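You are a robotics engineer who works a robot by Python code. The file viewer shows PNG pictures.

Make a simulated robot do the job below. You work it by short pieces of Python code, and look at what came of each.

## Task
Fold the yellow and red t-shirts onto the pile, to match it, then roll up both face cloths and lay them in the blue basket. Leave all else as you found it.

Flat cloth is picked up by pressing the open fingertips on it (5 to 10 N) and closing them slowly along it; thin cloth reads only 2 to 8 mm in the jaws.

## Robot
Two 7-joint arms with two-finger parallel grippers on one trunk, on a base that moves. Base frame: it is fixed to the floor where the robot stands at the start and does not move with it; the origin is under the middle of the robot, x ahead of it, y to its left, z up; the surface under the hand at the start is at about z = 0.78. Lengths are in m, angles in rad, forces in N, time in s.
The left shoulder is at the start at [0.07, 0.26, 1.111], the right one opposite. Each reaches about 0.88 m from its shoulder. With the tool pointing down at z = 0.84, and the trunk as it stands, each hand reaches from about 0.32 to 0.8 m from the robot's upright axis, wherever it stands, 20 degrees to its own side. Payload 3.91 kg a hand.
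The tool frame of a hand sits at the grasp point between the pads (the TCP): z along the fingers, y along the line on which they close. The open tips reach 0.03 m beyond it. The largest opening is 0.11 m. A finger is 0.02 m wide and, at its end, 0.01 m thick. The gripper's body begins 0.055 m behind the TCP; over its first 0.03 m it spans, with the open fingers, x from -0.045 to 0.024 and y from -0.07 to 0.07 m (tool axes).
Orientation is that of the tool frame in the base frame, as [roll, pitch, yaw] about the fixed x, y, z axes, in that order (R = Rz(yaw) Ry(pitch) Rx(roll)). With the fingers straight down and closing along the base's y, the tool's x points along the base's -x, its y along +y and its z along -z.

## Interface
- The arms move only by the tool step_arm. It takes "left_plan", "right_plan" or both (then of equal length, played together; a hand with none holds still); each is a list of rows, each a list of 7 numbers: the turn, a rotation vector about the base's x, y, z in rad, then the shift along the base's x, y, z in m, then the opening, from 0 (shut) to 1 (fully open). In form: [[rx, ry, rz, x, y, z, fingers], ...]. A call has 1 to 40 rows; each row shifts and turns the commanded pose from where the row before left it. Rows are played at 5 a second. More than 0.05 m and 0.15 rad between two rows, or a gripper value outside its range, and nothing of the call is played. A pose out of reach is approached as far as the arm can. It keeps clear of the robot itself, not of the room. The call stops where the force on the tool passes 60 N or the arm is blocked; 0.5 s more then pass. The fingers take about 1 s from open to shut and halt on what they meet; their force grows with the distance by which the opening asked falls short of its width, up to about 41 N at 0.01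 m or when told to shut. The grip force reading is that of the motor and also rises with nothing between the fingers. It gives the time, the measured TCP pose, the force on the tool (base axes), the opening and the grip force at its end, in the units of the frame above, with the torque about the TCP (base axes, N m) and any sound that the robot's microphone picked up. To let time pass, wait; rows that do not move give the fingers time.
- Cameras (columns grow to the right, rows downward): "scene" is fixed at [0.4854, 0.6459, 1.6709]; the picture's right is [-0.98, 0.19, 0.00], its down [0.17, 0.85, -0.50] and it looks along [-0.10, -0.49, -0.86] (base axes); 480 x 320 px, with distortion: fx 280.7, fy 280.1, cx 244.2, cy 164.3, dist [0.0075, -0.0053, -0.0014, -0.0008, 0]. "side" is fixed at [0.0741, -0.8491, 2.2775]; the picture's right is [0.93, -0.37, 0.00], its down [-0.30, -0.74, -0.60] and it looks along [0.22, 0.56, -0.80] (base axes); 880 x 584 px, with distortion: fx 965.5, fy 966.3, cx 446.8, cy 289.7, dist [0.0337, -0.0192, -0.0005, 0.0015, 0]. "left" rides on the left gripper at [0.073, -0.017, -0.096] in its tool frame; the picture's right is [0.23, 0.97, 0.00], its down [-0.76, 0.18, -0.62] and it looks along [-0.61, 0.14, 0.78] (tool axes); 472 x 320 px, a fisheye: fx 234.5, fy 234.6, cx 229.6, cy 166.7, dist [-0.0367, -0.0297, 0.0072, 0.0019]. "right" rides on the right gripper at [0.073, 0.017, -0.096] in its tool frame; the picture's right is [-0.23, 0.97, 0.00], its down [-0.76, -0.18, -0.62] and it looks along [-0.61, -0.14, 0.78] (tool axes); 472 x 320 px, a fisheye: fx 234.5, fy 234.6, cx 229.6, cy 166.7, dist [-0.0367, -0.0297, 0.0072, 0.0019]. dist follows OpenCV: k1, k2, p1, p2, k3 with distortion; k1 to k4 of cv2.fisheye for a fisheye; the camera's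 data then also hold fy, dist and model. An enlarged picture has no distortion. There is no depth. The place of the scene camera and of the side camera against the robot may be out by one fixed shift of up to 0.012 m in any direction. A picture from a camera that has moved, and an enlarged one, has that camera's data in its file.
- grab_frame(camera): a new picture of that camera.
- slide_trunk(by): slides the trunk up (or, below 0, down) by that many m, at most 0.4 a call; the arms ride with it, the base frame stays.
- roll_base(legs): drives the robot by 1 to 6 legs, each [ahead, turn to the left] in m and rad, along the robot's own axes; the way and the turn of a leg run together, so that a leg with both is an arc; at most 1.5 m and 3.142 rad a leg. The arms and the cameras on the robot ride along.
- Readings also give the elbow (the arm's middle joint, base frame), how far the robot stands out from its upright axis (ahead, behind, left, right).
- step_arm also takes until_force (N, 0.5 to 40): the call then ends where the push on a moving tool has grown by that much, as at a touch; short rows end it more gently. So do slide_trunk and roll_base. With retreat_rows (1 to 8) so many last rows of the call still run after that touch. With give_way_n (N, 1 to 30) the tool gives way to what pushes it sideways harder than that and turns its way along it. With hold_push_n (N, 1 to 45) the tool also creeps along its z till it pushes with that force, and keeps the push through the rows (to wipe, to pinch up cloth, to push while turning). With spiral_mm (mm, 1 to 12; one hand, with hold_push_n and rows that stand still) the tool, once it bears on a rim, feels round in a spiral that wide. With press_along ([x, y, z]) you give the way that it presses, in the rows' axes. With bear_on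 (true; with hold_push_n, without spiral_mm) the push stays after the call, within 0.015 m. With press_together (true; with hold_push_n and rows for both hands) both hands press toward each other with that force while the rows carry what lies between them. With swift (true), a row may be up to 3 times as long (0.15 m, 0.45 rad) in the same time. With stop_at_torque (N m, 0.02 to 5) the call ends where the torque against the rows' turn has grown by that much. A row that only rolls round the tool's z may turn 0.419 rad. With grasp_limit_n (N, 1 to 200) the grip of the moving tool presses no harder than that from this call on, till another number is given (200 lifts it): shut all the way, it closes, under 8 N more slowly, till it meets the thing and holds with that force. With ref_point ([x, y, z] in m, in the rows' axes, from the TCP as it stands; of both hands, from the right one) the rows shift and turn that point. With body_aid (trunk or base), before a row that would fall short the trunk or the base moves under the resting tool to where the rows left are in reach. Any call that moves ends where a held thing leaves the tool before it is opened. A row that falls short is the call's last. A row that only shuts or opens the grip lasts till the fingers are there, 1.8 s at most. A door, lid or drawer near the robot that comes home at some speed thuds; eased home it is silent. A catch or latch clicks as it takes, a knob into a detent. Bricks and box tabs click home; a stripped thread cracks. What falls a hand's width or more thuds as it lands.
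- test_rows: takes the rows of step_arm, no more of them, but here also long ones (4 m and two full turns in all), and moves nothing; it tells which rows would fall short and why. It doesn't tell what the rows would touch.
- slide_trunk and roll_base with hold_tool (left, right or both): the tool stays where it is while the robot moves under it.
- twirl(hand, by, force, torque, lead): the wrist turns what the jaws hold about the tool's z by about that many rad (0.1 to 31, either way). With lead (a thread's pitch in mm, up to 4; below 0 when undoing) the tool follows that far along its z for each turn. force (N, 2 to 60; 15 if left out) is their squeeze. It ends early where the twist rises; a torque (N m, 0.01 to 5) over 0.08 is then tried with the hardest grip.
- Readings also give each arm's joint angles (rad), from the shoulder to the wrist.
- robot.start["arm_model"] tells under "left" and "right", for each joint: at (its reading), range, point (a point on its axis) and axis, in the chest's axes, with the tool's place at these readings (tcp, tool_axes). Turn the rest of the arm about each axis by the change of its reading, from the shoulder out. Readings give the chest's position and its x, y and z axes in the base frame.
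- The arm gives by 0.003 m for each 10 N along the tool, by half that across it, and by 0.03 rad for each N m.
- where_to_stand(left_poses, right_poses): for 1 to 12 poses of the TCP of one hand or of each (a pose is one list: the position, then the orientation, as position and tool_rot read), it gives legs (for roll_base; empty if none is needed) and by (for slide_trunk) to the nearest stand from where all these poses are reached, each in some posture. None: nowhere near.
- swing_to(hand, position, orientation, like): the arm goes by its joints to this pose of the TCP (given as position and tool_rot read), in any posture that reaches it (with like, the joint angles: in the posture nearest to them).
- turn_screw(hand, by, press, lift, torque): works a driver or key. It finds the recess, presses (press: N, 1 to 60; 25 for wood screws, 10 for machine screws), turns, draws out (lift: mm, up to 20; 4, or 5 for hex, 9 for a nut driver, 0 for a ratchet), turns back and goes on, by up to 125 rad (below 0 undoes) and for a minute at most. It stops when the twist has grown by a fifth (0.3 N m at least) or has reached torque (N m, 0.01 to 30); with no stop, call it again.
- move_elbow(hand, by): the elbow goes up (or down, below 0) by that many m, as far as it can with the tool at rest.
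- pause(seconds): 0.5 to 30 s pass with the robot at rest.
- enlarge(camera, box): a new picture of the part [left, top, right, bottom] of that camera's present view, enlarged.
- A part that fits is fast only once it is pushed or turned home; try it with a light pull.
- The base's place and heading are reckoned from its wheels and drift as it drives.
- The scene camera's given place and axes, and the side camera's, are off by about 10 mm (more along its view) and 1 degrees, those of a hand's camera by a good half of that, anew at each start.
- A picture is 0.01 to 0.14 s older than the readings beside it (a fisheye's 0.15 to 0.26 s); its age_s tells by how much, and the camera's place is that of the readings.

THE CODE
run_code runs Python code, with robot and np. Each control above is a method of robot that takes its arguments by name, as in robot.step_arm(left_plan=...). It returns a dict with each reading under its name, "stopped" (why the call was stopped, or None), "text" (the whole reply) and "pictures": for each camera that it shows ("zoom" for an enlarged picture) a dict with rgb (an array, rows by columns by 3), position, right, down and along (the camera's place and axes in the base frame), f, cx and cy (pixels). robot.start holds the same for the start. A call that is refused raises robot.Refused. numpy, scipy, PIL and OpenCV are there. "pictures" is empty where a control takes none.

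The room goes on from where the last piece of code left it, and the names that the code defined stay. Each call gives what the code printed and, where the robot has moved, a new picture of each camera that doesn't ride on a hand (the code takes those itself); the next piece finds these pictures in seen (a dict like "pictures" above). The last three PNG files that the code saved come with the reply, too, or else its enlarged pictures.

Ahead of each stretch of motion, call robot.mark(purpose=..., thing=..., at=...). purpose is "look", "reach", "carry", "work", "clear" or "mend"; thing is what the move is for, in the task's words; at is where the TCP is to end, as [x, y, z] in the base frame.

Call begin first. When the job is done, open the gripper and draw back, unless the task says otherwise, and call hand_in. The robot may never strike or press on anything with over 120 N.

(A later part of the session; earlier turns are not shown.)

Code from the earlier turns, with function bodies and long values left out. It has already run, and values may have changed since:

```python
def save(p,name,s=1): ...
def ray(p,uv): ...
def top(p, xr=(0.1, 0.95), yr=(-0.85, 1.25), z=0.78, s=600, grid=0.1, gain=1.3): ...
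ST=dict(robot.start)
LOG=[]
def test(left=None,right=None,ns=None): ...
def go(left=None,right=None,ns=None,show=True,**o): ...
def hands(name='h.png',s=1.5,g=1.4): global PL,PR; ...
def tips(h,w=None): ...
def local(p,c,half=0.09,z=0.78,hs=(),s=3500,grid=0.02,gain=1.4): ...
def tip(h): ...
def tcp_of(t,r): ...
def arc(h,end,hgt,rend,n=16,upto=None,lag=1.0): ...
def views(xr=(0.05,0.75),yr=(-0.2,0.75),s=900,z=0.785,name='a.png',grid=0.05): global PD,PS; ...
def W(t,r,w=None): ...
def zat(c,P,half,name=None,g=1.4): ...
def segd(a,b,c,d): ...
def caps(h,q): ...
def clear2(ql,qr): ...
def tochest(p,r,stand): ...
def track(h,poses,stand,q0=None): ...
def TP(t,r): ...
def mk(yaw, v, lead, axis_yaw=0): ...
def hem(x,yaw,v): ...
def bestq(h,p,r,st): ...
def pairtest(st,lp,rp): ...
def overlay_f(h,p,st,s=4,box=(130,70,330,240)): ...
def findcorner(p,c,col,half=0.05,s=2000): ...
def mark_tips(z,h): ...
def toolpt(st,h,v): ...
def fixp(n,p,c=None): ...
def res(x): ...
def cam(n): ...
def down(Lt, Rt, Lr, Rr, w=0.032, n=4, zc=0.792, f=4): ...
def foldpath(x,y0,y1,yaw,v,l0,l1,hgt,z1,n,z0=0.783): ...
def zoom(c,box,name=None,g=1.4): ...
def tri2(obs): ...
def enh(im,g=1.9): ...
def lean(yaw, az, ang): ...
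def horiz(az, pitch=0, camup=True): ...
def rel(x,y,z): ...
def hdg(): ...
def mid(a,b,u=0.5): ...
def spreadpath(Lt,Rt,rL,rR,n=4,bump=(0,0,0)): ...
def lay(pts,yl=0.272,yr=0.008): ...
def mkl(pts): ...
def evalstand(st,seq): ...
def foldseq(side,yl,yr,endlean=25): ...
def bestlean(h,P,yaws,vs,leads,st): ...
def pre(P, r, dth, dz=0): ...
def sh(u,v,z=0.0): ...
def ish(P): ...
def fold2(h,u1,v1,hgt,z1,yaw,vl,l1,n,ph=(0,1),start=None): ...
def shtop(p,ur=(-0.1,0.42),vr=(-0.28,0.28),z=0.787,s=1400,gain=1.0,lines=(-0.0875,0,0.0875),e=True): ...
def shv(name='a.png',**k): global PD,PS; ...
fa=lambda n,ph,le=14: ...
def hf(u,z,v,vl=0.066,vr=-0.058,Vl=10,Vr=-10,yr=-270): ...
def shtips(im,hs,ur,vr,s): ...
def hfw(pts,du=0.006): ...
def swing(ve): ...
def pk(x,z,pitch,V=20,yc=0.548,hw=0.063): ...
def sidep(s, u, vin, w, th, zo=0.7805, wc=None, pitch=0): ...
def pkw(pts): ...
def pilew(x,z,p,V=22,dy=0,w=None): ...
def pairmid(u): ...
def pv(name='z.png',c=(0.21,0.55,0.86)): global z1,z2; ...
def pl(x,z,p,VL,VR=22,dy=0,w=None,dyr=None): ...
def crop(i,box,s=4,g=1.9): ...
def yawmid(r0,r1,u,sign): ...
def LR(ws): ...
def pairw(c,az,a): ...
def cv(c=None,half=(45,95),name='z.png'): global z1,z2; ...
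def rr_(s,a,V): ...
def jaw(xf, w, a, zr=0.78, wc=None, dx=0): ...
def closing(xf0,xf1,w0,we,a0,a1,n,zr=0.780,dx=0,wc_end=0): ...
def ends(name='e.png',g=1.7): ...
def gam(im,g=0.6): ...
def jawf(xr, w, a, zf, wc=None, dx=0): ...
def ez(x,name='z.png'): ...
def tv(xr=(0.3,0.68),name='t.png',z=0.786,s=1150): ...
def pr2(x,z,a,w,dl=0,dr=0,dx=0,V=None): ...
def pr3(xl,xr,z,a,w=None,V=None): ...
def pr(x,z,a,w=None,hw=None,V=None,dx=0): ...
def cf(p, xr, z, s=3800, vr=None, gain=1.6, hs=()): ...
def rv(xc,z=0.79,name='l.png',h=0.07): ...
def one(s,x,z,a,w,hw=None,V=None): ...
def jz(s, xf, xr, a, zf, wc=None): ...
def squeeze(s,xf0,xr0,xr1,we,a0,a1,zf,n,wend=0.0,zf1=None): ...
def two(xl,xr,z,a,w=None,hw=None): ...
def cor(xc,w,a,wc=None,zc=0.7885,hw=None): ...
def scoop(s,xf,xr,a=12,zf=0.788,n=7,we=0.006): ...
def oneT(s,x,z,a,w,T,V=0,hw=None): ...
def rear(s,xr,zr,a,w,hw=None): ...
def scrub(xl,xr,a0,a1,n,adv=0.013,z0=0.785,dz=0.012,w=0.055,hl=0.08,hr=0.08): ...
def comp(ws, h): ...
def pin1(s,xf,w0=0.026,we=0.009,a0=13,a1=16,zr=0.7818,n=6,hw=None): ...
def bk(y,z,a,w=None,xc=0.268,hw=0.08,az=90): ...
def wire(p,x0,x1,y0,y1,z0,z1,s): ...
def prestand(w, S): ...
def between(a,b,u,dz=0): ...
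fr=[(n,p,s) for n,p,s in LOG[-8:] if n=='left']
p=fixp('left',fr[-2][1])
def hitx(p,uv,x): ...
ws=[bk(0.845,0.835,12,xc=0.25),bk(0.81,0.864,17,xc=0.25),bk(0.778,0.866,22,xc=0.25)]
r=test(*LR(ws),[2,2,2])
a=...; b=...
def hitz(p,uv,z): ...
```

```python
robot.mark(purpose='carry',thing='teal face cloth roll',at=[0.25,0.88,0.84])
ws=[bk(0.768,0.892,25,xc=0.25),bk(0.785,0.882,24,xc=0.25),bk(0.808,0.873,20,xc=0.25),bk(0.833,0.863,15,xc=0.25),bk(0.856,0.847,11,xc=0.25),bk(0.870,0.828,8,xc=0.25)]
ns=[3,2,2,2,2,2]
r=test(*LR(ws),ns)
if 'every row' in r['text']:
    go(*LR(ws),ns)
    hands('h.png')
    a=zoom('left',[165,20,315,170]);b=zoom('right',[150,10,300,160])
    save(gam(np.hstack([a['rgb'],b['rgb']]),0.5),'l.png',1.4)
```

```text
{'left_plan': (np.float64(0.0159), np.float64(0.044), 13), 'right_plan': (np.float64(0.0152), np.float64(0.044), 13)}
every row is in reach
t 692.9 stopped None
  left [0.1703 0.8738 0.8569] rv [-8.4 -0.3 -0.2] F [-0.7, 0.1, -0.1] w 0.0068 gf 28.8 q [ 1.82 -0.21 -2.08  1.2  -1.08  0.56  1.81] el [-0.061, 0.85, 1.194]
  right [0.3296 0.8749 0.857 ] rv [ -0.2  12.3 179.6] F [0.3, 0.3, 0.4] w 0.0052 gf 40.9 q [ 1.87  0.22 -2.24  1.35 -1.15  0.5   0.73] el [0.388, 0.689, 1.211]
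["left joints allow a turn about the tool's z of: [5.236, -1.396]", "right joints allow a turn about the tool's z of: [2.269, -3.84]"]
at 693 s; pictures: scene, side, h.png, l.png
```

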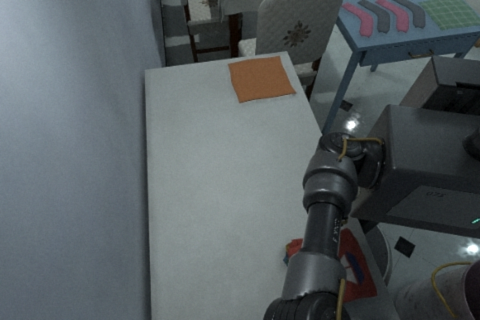

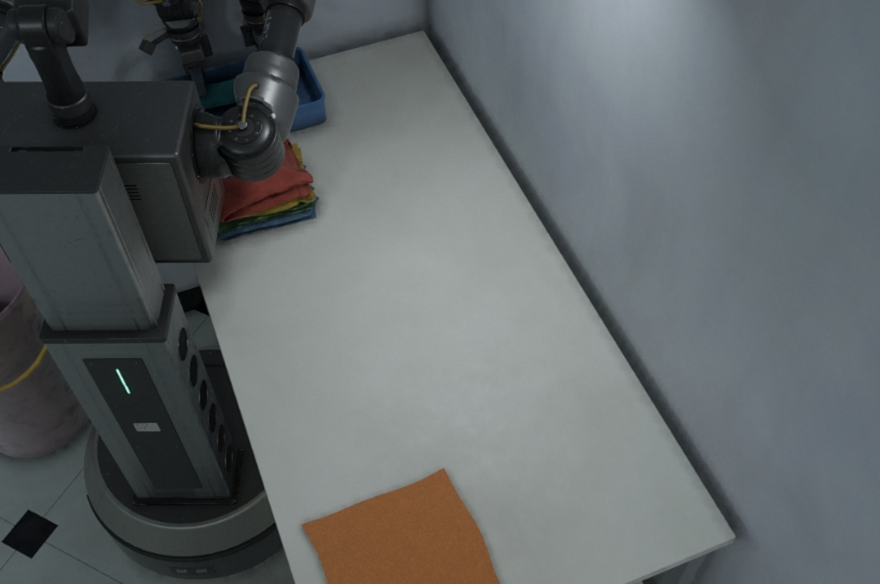

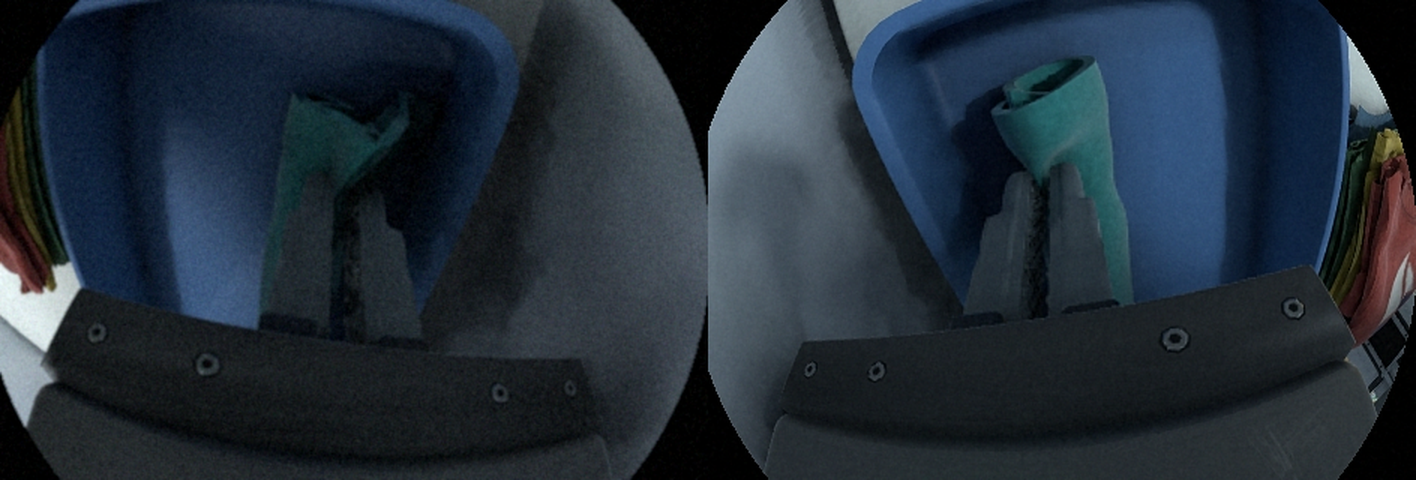

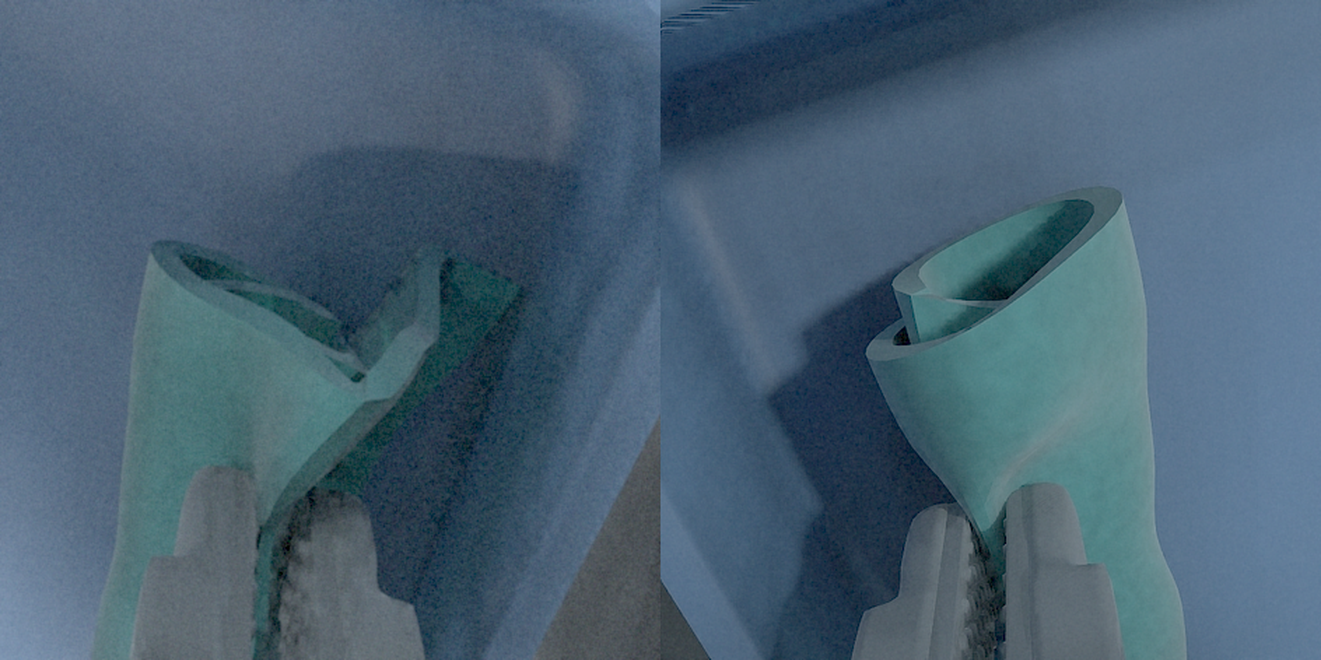

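```python
frL=[(fixp(n,p),s) for n,p,s in LOG[-12:] if n=='left'];frR=[(fixp(n,p),s) for n,p,s in LOG[-12:] if n=='right']
print([s['t'] for p,s in frL],[s['t'] for p,s in frR])
pl=[p for p,s in frL if abs(s['t']-689.5)<0.2][0];pr_=[p for p,s in frR if abs(s['t']-689.5)<0.2][0]
ims=[]
for z in(0.845,0.875):
    ims.append(np.hstack([top(pl,(0.07,0.29),(0.58,0.80),z=z,s=2200,grid=0.02,gain=2.4),top(pr_,(0.21,0.43),(0.58,0.80),z=z,s=2200,grid=0.02,gain=1.4)]))
save(np.vstack(ims),'a.png')
```

```text
[682.9, 685.3, 687.4, 689.5, 692.9] [682.9, 685.3, 687.4, 689.5, 692.9]
Traceback (most recent call last):
  File "code246", line 6, in <module>
    ims.append(np.hstack([top(pl,(0.07,0.29),(0.58,0.80),z=z,s=2200,grid=0.02,gain=2.4),top(pr_,(0.21,0.43),(0.58,0.80),z=z,s=2200,grid=0.02,gain=1.4)]))
               ~~~~~~~~~^^^^^^^^^^^^^^^^^^^^^^^^^^^^^^^^^^^^^^^^^^^^^^^^^^^^^^^^^^^^^^^^^^^^^^^^^^^^^^^^^^^^^^^^^^^^^^^^^^^^^^^^^^^^^^^^^^^^^^^^^^^^^^^^
ValueError: all the input array dimensions except for the concatenation axis must match exactly, but along dimension 0, the array at index 0 has size 483 and the array at index 1 has size 484
at 693 s; pictures: none, as the robot has not moved
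```

```python
ims=[]
for z in(0.845,0.875):
    ims.append(np.hstack([top(pl,(0.07,0.29),(0.58,0.80),z=z,s=2200,grid=0.02,gain=2.4)[:480,:480],top(pr_,(0.21,0.43),(0.58,0.80),z=z,s=2200,grid=0.02,gain=1.4)[:480,:480]]))
save(np.vstack(ims),'a.png')
print(pl['position'],pr_['position'])
```

```text
[0.09940945 0.81004365 0.98320439] [0.39415165 0.80775792 0.98730646]
at 693 s; pictures: a.png
```

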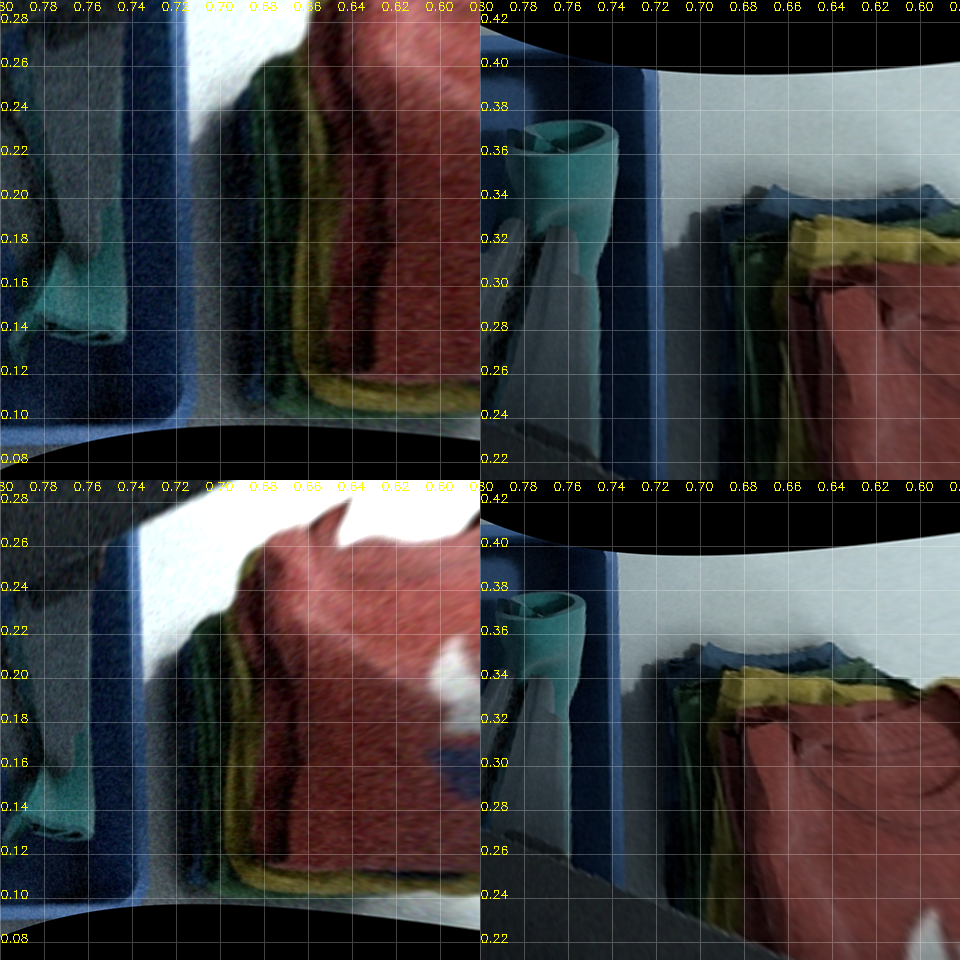

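```python
robot.mark(purpose='mend',thing='teal face cloth roll',at=[0.25,0.70,0.912])
ws=[bk(0.845,0.868,11,xc=0.25),bk(0.785,0.905,14,xc=0.25),bk(0.725,0.918,15,xc=0.25),bk(0.693,0.908,15,xc=0.25),bk(0.691,0.884,15,xc=0.25)]
ns=[2,2,2,2,2]
r=test(*LR(ws),ns)
if 'every row' in r['text']:
    go(*LR(ws),ns)
    hands('h.png')
    a=zoom('left',[165,20,315,170]);b=zoom('right',[150,10,300,160])
    save(gam(np.hstack([a['rgb'],b['rgb']]),0.5),'l.png',1.4)
```

```text
{'left_plan': (np.float64(0.0362), np.float64(0.026), 10), 'right_plan': (np.float64(0.036), np.float64(0.028), 10)}
every row is in reach
t 695.6 stopped None
  left [0.1705 0.6987 0.914 ] rv [-14.6   0.4   0.1] F [-0.9, 0.3, 0.0] w 0.007 gf 29.5 q [ 1.87 -0.22 -1.74  1.64 -1.14  0.48  2.3 ] el [-0.057, 0.839, 1.221]
  right [0.3299 0.6983 0.9135] rv [   0.   -23.3 -178.4] F [0.1, -0.1, 0.4] w 0.0052 gf 40.9 q [ 2.09  0.53 -2.18  2.08 -1.21  0.47  1.06] el [0.47, 0.594, 1.271]
["left joints allow a turn about the tool's z of: [3.491, -0.698]", "right joints allow a turn about the tool's z of: [1.92, -4.014]"]
at 697 s; pictures: scene, side, h.png, l.png
```

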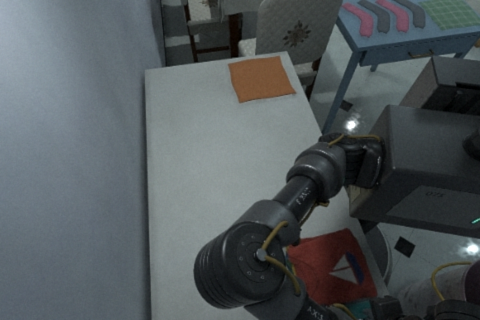

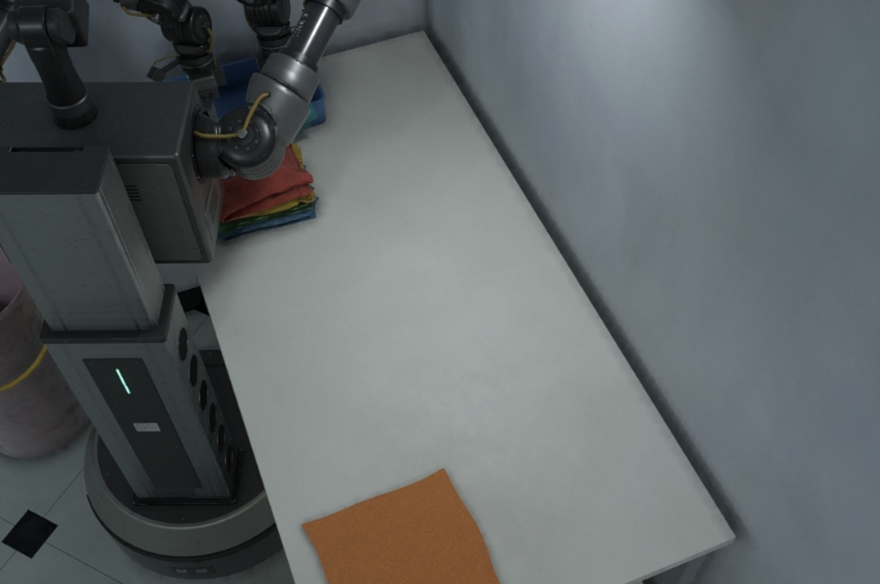

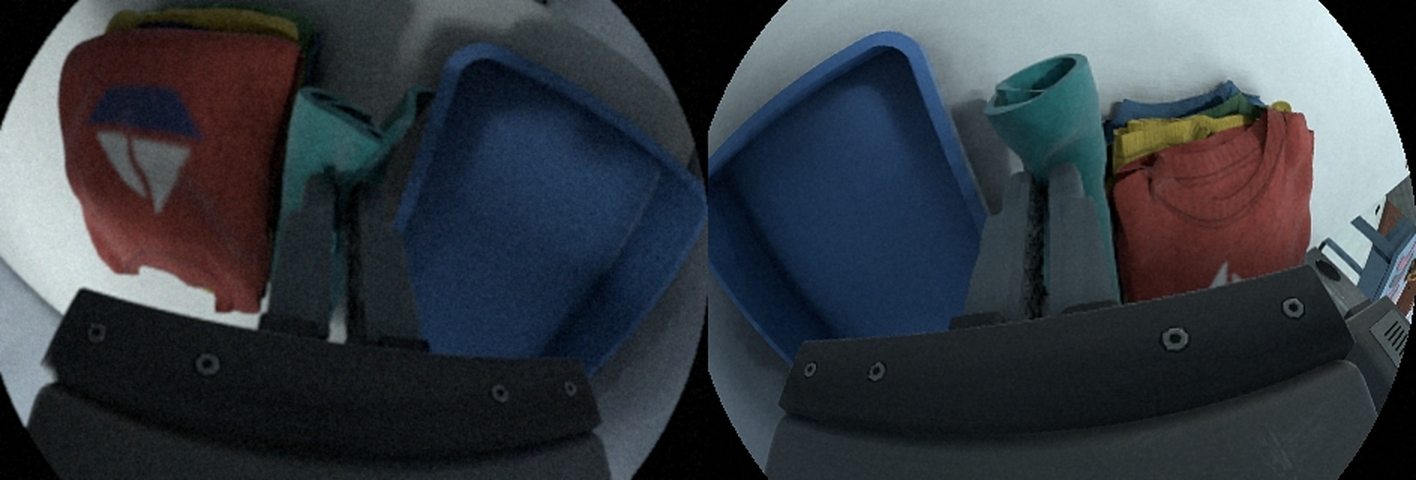

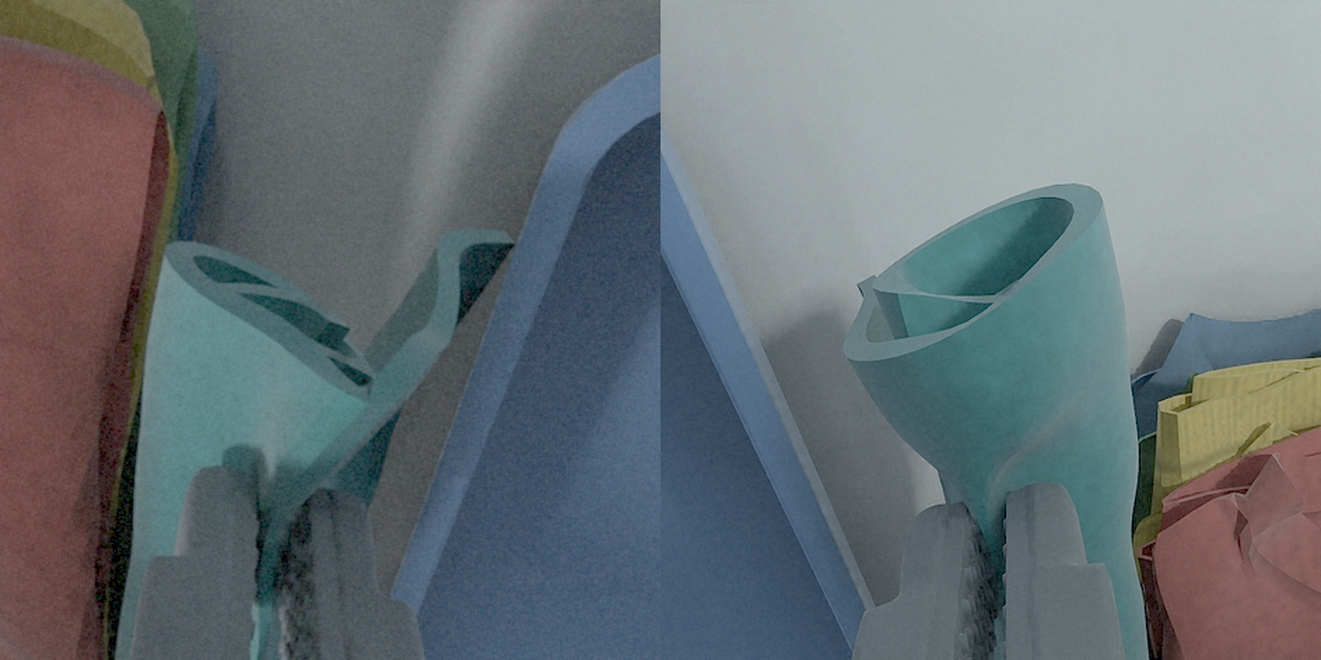

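```python
# rim outer edge seen from two places -> y,z
p2=PL;uv2=[(441/1.5,75/1.5),(408/1.5,185/1.5)]
def plane(p,uvs):
    d=[ray(p,u)[0] for u in uvs];n=np.cross(d[0],d[1]);return n/np.linalg.norm(n),p['position']
n2,c2=plane(p2,uv2);n1,c1=plane(pl,[(243/1.5,80/1.5),(232/1.5,280/1.5)])
for x in(0.13,0.2):
    A=np.array([n1[1:],n2[1:]]);bb=np.array([n1@c1-n1[0]*x,n2@c2-n2[0]*x]);print(x,np.linalg.solve(A,bb))
ws=[bk(0.697,0.872,15,xc=0.25),bk(0.72,0.869,15,xc=0.25),bk(0.744,0.865,13,xc=0.25)]
r=test(*LR(ws),[2,2,2])
```

```text
0.13 [0.71478209 0.84837439]
0.2 [0.71794757 0.8501712 ]
{'left_plan': (np.float64(0.0132), np.float64(0.017), 6), 'right_plan': (np.float64(0.0132), np.float64(0.017), 6)}
every row is in reach
at 697 s; pictures: scene, side
```

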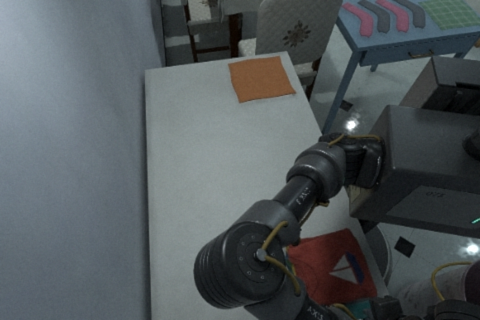

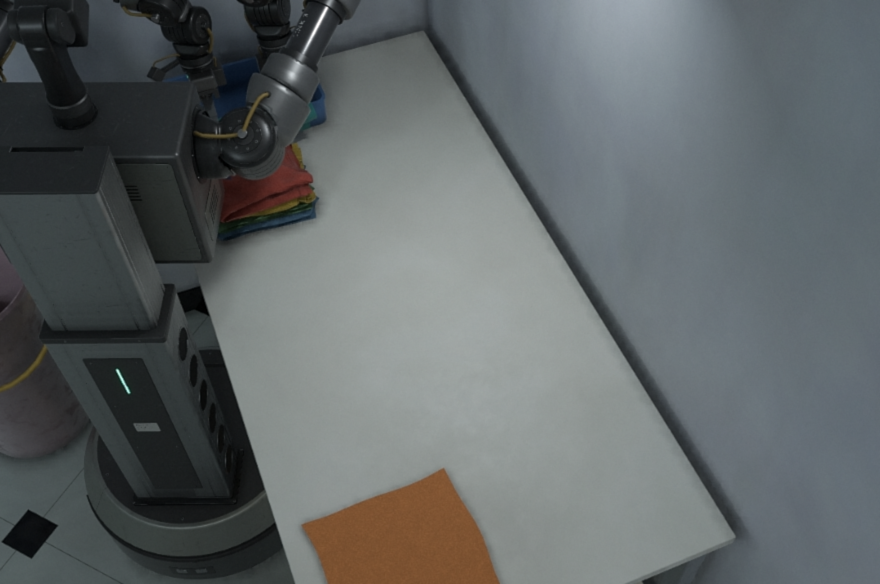

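```python
robot.mark(purpose='carry',thing='teal face cloth roll',at=[0.25,0.752,0.90])
ws=[bk(0.698,0.878,15,xc=0.25),bk(0.722,0.877,15,xc=0.25),bk(0.746,0.872,13,xc=0.25)]
go(*LR(ws),[1,3,3])
hands('h.png')
a=zoom('left',[165,20,315,170]);b=zoom('right',[150,10,300,160])
save(gam(np.hstack([a['rgb'],b['rgb']]),0.5),'l.png',1.4)
```

```text
t 698.7 stopped None
  left [0.1695 0.7535 0.9011] rv [-13.4  -0.    0.1] F [-0.5, -0.3, 1.8] w 0.007 gf 29.3 q [ 1.87 -0.18 -1.84  1.54 -1.12  0.5   2.14] el [-0.068, 0.847, 1.22]
  right [0.3301 0.7523 0.9012] rv [ -0.2  20.7 178.6] F [-0.4, 0.4, 1.5] w 0.0052 gf 41.1 q [ 2.04  0.44 -2.21  1.88 -1.18  0.48  0.97] el [0.447, 0.624, 1.263]
["left joints allow a turn about the tool's z of: [3.491, -0.873]", "right joints allow a turn about the tool's z of: [2.094, -4.014]"]
at 699 s; pictures: scene, side, h.png, l.png
```

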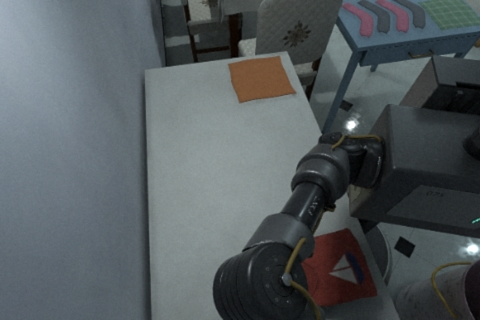

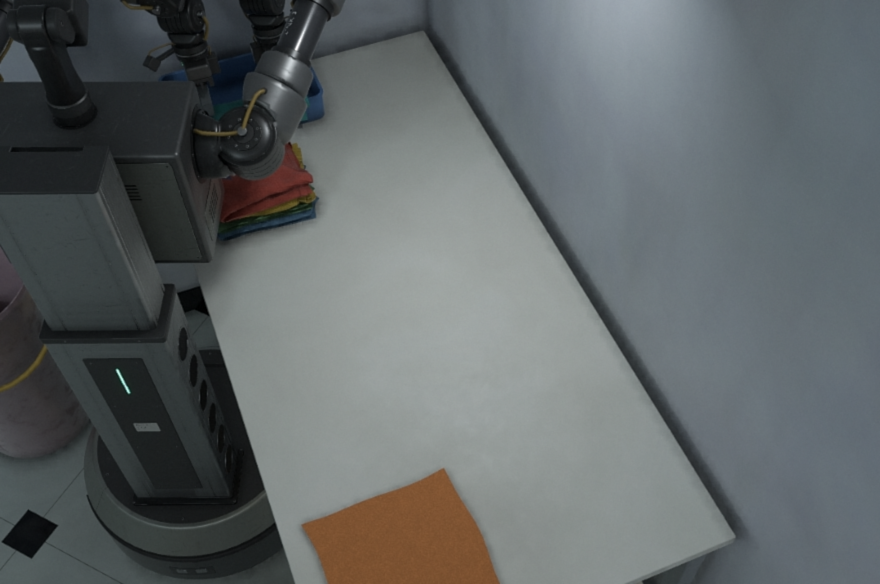

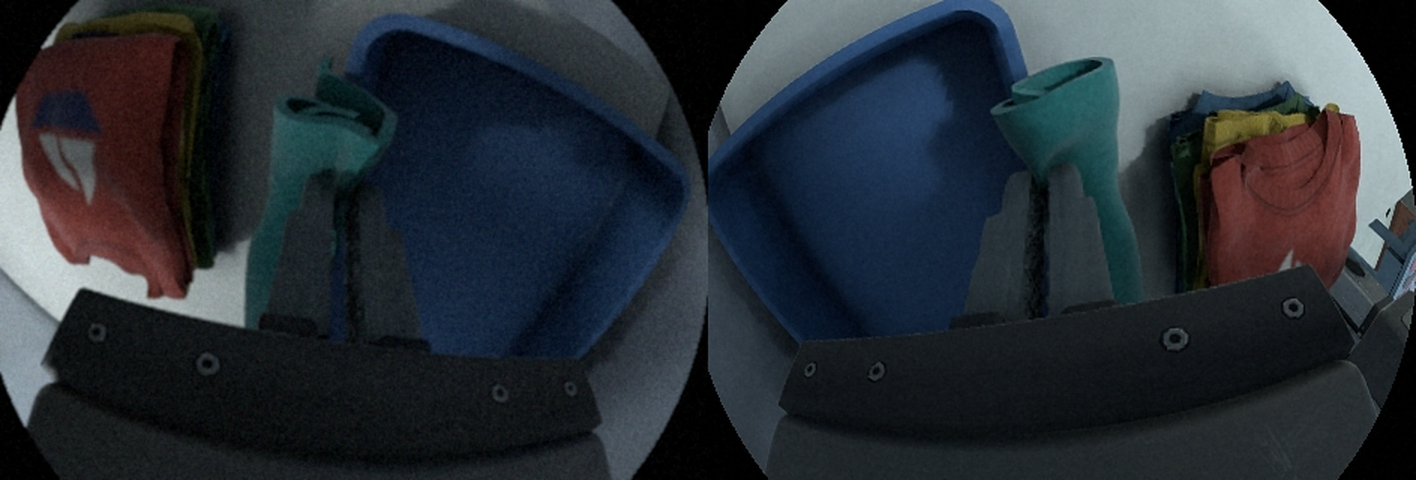

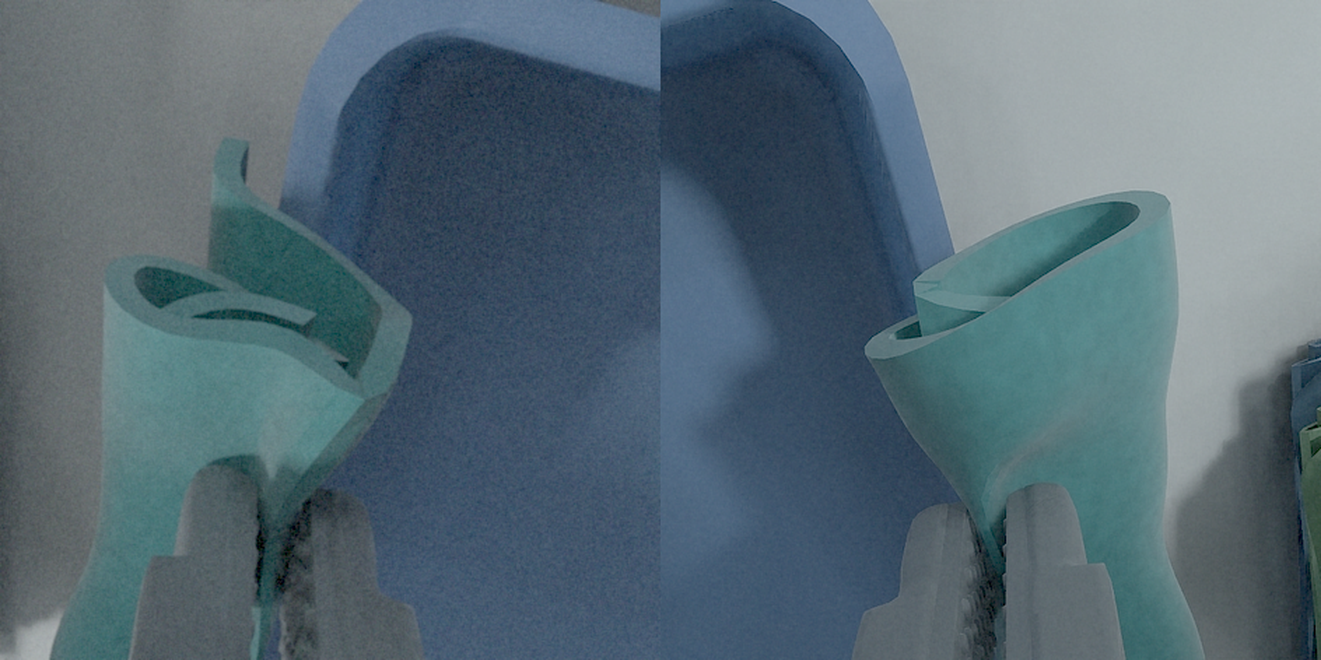

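```python
im=np.hstack([top(PL,(0.06,0.30),(0.68,0.98),z=0.849,s=2200,grid=0.02,gain=2.4)[:520,:655],top(PR,(0.22,0.46),(0.68,0.98),z=0.849,s=2200,grid=0.02,gain=1.6)[:520,:655]])
p3L=[p for p in [fixp(n,p) for n,p,s in LOG[-4:] if n=='left']][0];p3R=[p for p in [fixp(n,p) for n,p,s in LOG[-4:] if n=='right']][0]
im0=np.hstack([top(p3L,(0.06,0.30),(0.68,0.98),z=0.849,s=2200,grid=0.02,gain=2.4)[:520,:655],top(p3R,(0.22,0.46),(0.68,0.98),z=0.849,s=2200,grid=0.02,gain=1.6)[:520,:655]])
save(np.vstack([im0,im]),'a.png')
```

```text
at 699 s; pictures: a.png
```

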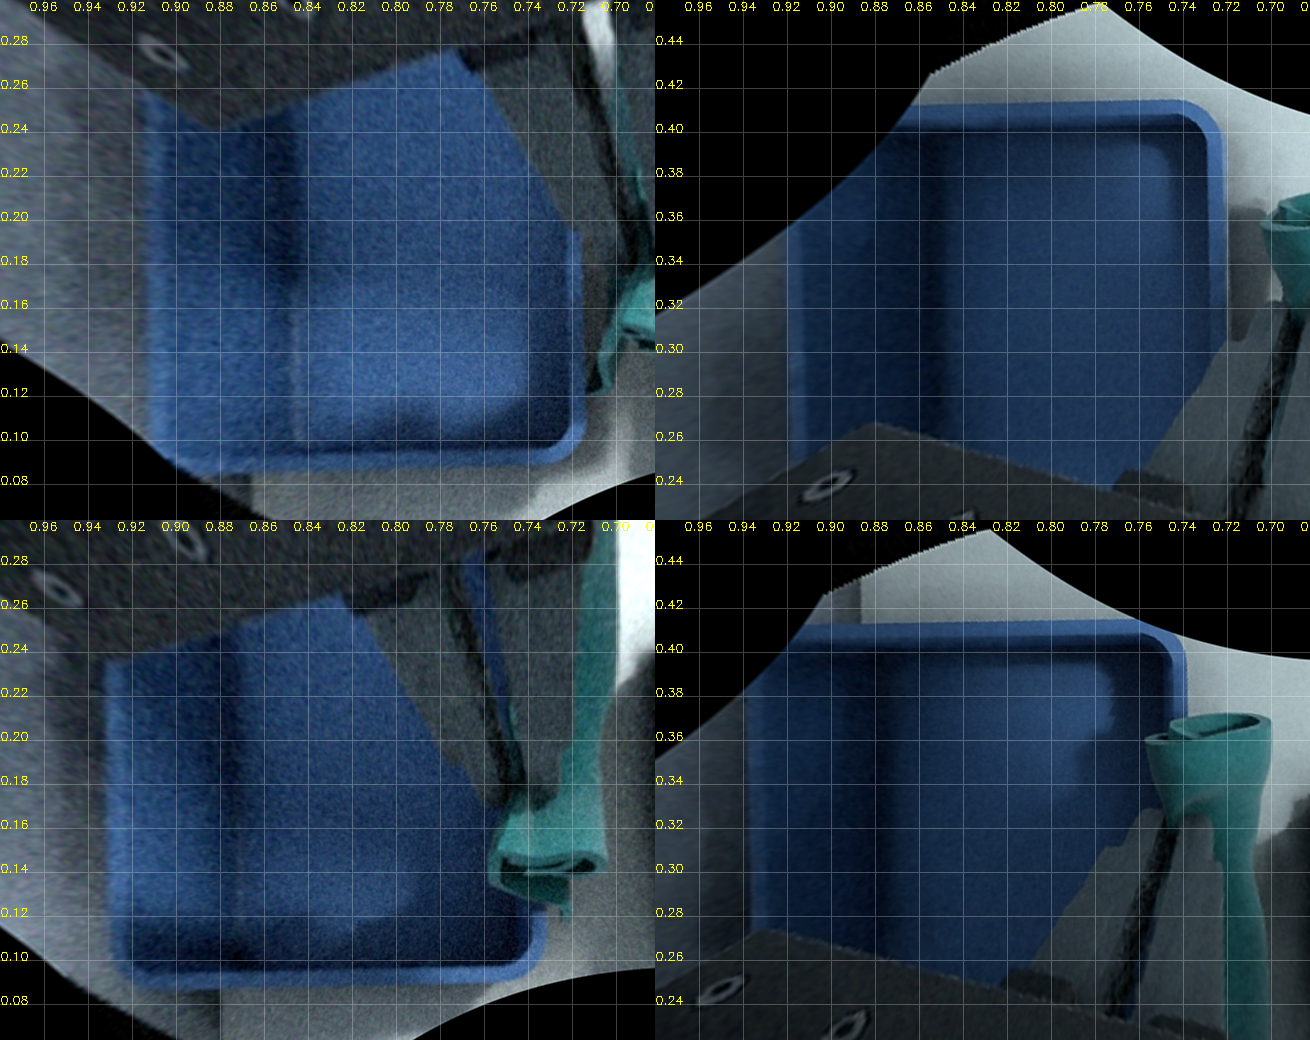

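```python
robot.mark(purpose='carry',thing='teal face cloth roll',at=[0.25,0.885,0.842])
ws=[bk(0.748,0.882,13,xc=0.25),bk(0.768,0.881,12,xc=0.25),bk(0.779,0.866,10,xc=0.25),bk(0.783,0.845,10,xc=0.25),bk(0.787,0.826,10,xc=0.25),bk(0.805,0.818,10,xc=0.25),bk(0.84,0.816,10,xc=0.25)]
ns=[1,2,2,2,2,2,2]
r=test(*LR(ws),ns)
if 'every row' in r['text']:
    go(*LR(ws),ns)
    hands('h.png')
    a=zoom('left',[165,20,315,170]);b=zoom('right',[150,10,300,160])
    save(gam(np.hstack([a['rgb'],b['rgb']]),0.5),'l.png',1.4)
```

```text
{'left_plan': (np.float64(0.02), np.float64(0.017), 13), 'right_plan': (np.float64(0.02), np.float64(0.017), 13)}
every row is in reach
t 701.9 stopped None
  left [0.1698 0.8445 0.8449] rv [-9.9 -0.1 -0.1] F [-0.3, 0.3, 0.1] w 0.0068 gf 29.1 q [ 1.8  -0.2  -2.04  1.28 -1.07  0.52  1.89] el [-0.062, 0.852, 1.187]
  right [0.33   0.846  0.8454] rv [  -0.3  -15.7 -179.3] F [-0.1, 0.5, 0.2] w 0.0052 gf 41.5 q [ 1.86  0.28 -2.21  1.45 -1.18  0.46  0.77] el [0.406, 0.68, 1.205]
["left joints allow a turn about the tool's z of: [5.236, -1.222]", "right joints allow a turn about the tool's z of: [2.269, -3.84]"]
at 702 s; pictures: scene, side, h.png, l.png
```

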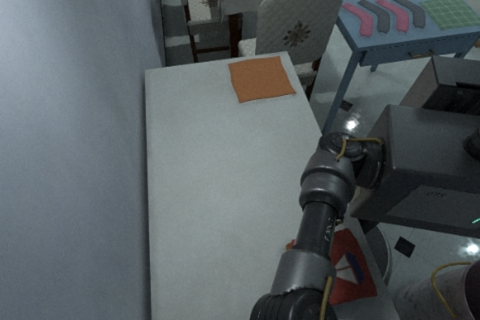

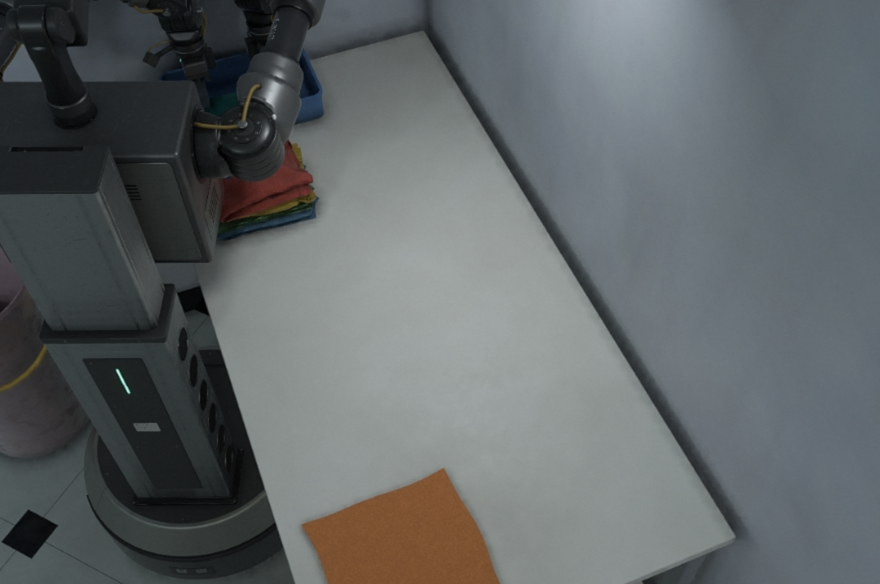

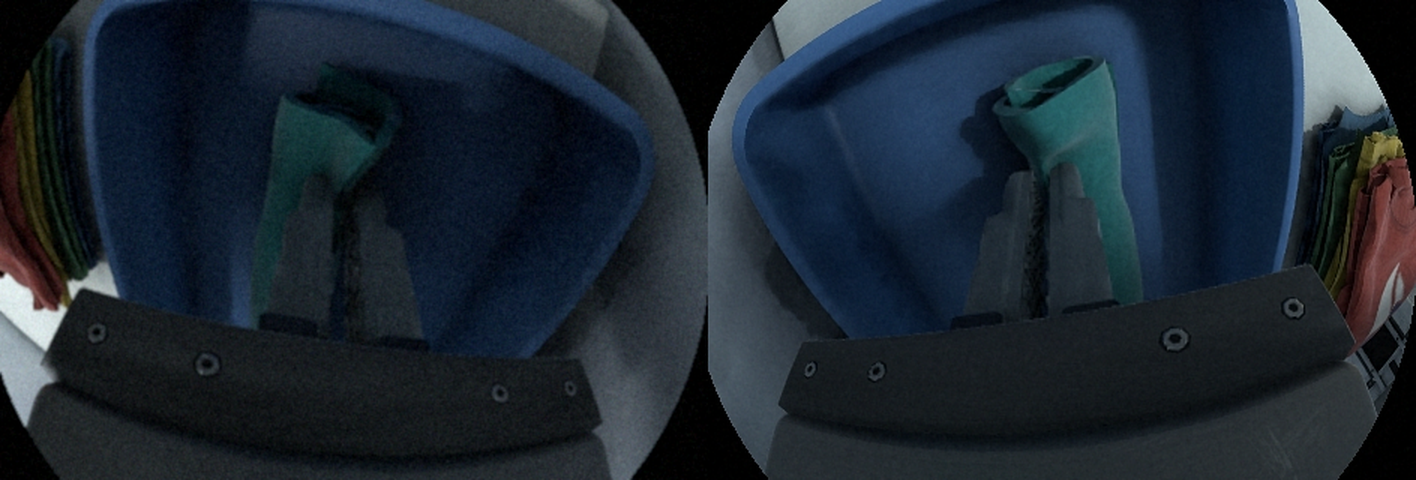

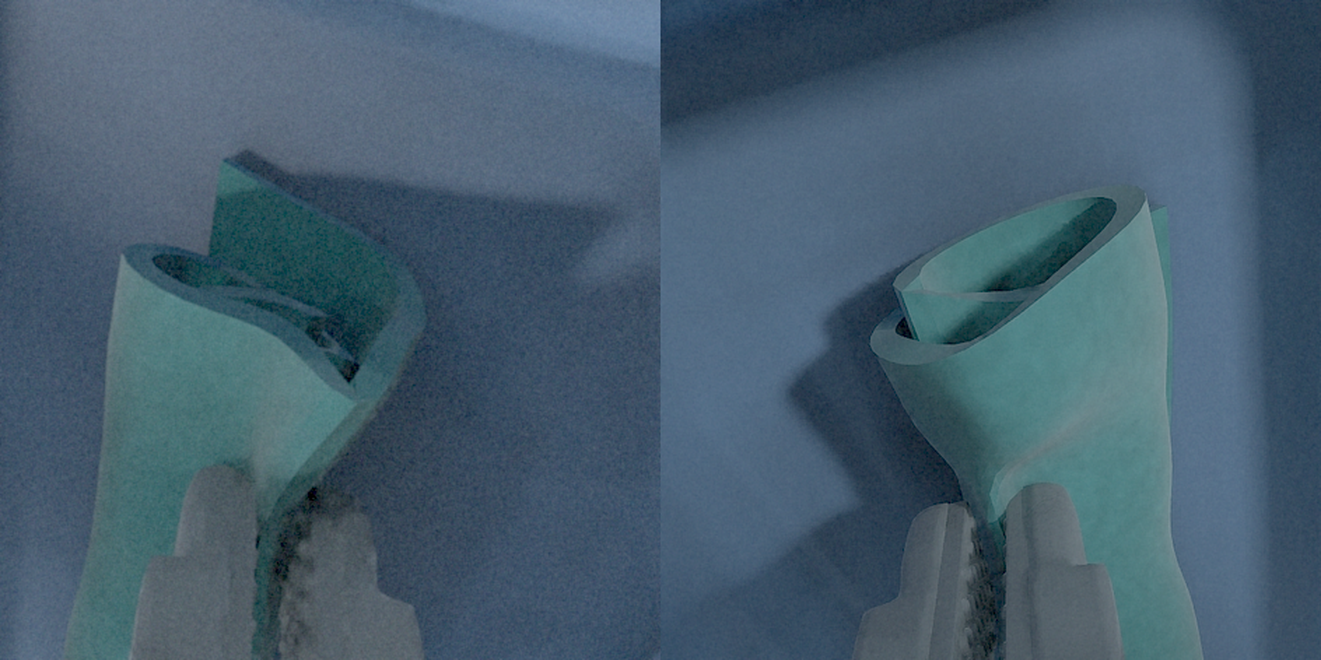

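```python
ws=[bk(0.866,0.813,7,xc=0.25),bk(0.884,0.809,4,xc=0.25)]
r=test(*LR(ws),[2,2])
if 'every row' in r['text']:
    go(*LR(ws),[2,2],show=False)
    robot.mark(purpose='clear',thing='teal face cloth roll',at=[0.25,0.884,0.88])
    ws=[bk(0.885,0.809,4,0.014,xc=0.25),bk(0.886,0.811,3,0.022,xc=0.25),bk(0.885,0.828,2,0.026,xc=0.25),bk(0.878,0.855,0,0.026,xc=0.25)]
    r=test(*LR(ws),[3,2,2,2])
    if 'every row' in r['text']: go(*LR(ws),[3,2,2,2])
    hands('h.png')
    a=zoom('left',[165,40,315,190]);b=zoom('right',[150,30,300,180])
    save(gam(np.hstack([a['rgb'],b['rgb']]),0.5),'l.png',1.4)
```

```text
{'left_plan': (np.float64(0.0138), np.float64(0.026), 4), 'right_plan': (np.float64(0.0129), np.float64(0.026), 4)}
every row is in reach
{'left_plan': (np.float64(0.0158), np.float64(0.017), 9), 'right_plan': (np.float64(0.0158), np.float64(0.017), 9)}
every row is in reach
t 710.5 stopped None
  left [0.1696 0.8789 0.8845] rv [-0.  -0.2  0. ] F [-0.7, 0.4, 0.3] w 0.0259 gf 0.1 q [ 1.91 -0.21 -2.07  1.3  -1.1   0.46  1.9 ] el [-0.062, 0.841, 1.224]
  right [0.3301 0.8778 0.8842] rv [   0.2    0.3 -180. ] F [0.1, 0.3, -0.3] w 0.0261 gf 0.0 q [ 1.92  0.33 -2.14  1.5  -1.14  0.36  0.8 ] el [0.418, 0.665, 1.226]
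["left joints allow a turn about the tool's z of: [2.443, -1.222]", "right joints allow a turn about the tool's z of: [2.269, -4.014]"]
at 711 s; pictures: scene, side, h.png, l.png
```

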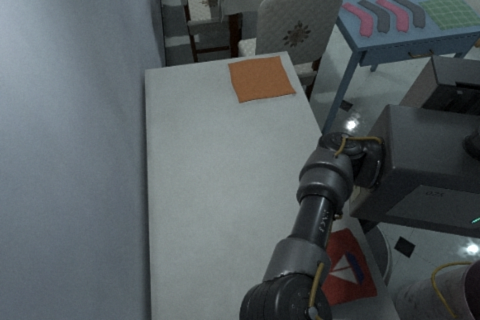

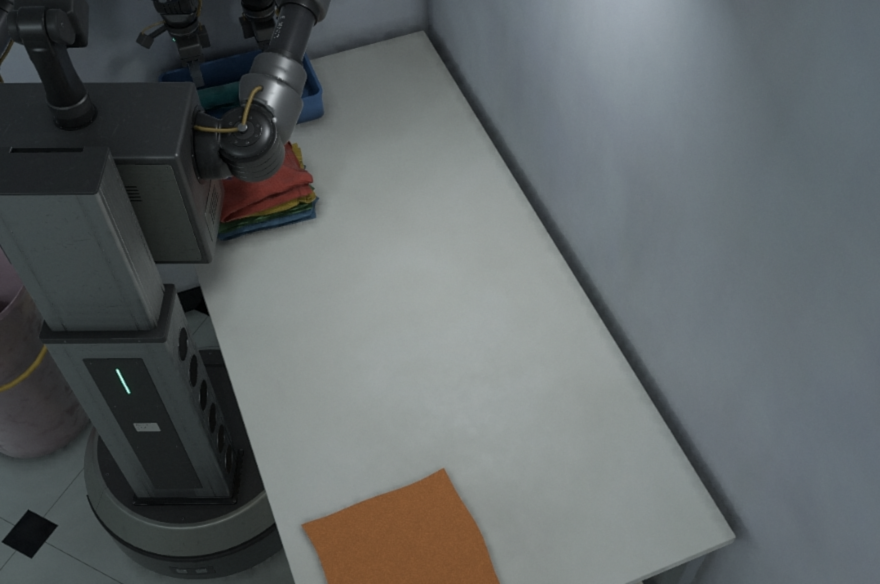

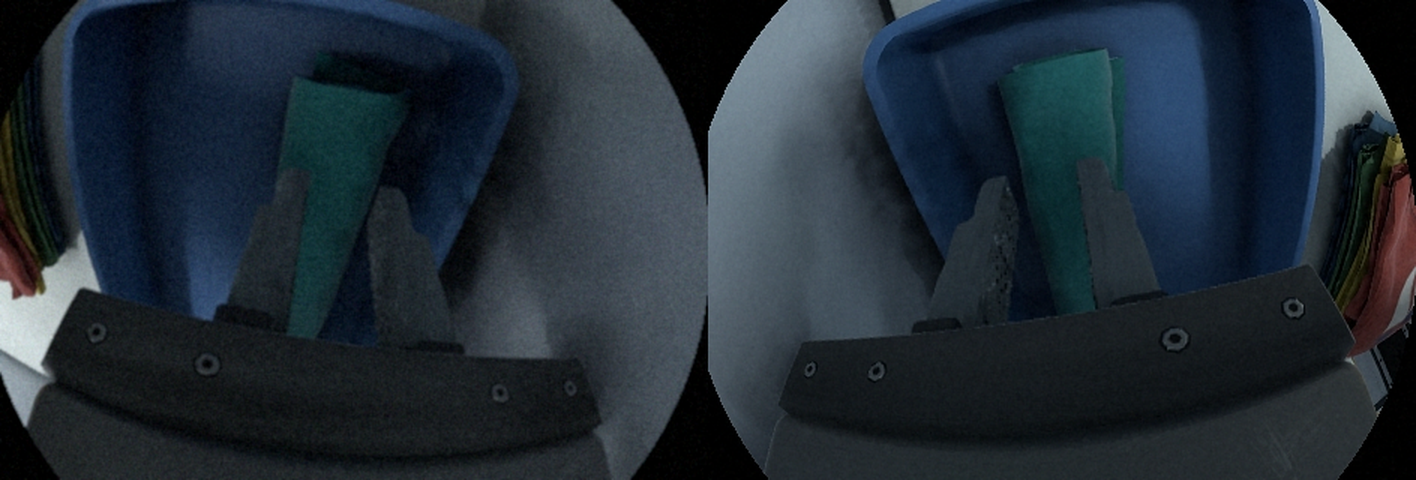

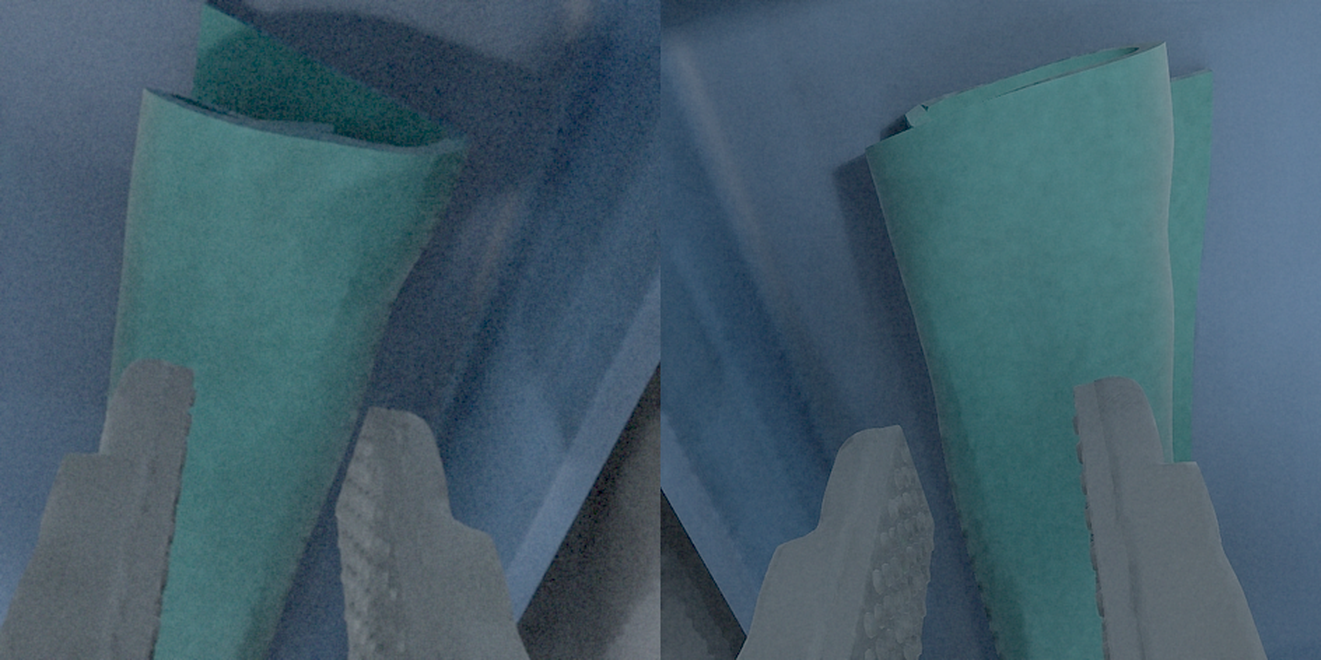

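```python
im=np.hstack([top(PL,(0.07,0.27),(0.74,0.96),z=0.805,s=3000,grid=0.02,gain=2.2)[:595,:655],top(PR,(0.23,0.43),(0.74,0.96),z=0.805,s=3000,grid=0.02,gain=1.6)[:595,:655]])
save(im,'a.png')
z1=zat('scene',[0.22,-0.29,0.785],40);z2=zat('side',[0.22,-0.27,0.785],110)
save(np.hstack([top(z1,(0.03,0.43),(-0.49,-0.09),z=0.785,s=1600,grid=0.02)[:635,:635],top(z2,(0.03,0.43),(-0.49,-0.09),z=0.785,s=1600,grid=0.02)[:635,:635]]),'b.png')
print(ST['robot x, y, heading'],ST['chest position'],ST['stands out'],ST['trunk travel left (down, up)'])
```

```text
[-0.0647, 0.3927, 1.216] [-0.0634, 0.3951, 1.1169] [0.65, 0.28, 0.33, 0.44] [-0.628, 0.312]
at 711 s; pictures: a.png, b.png
```

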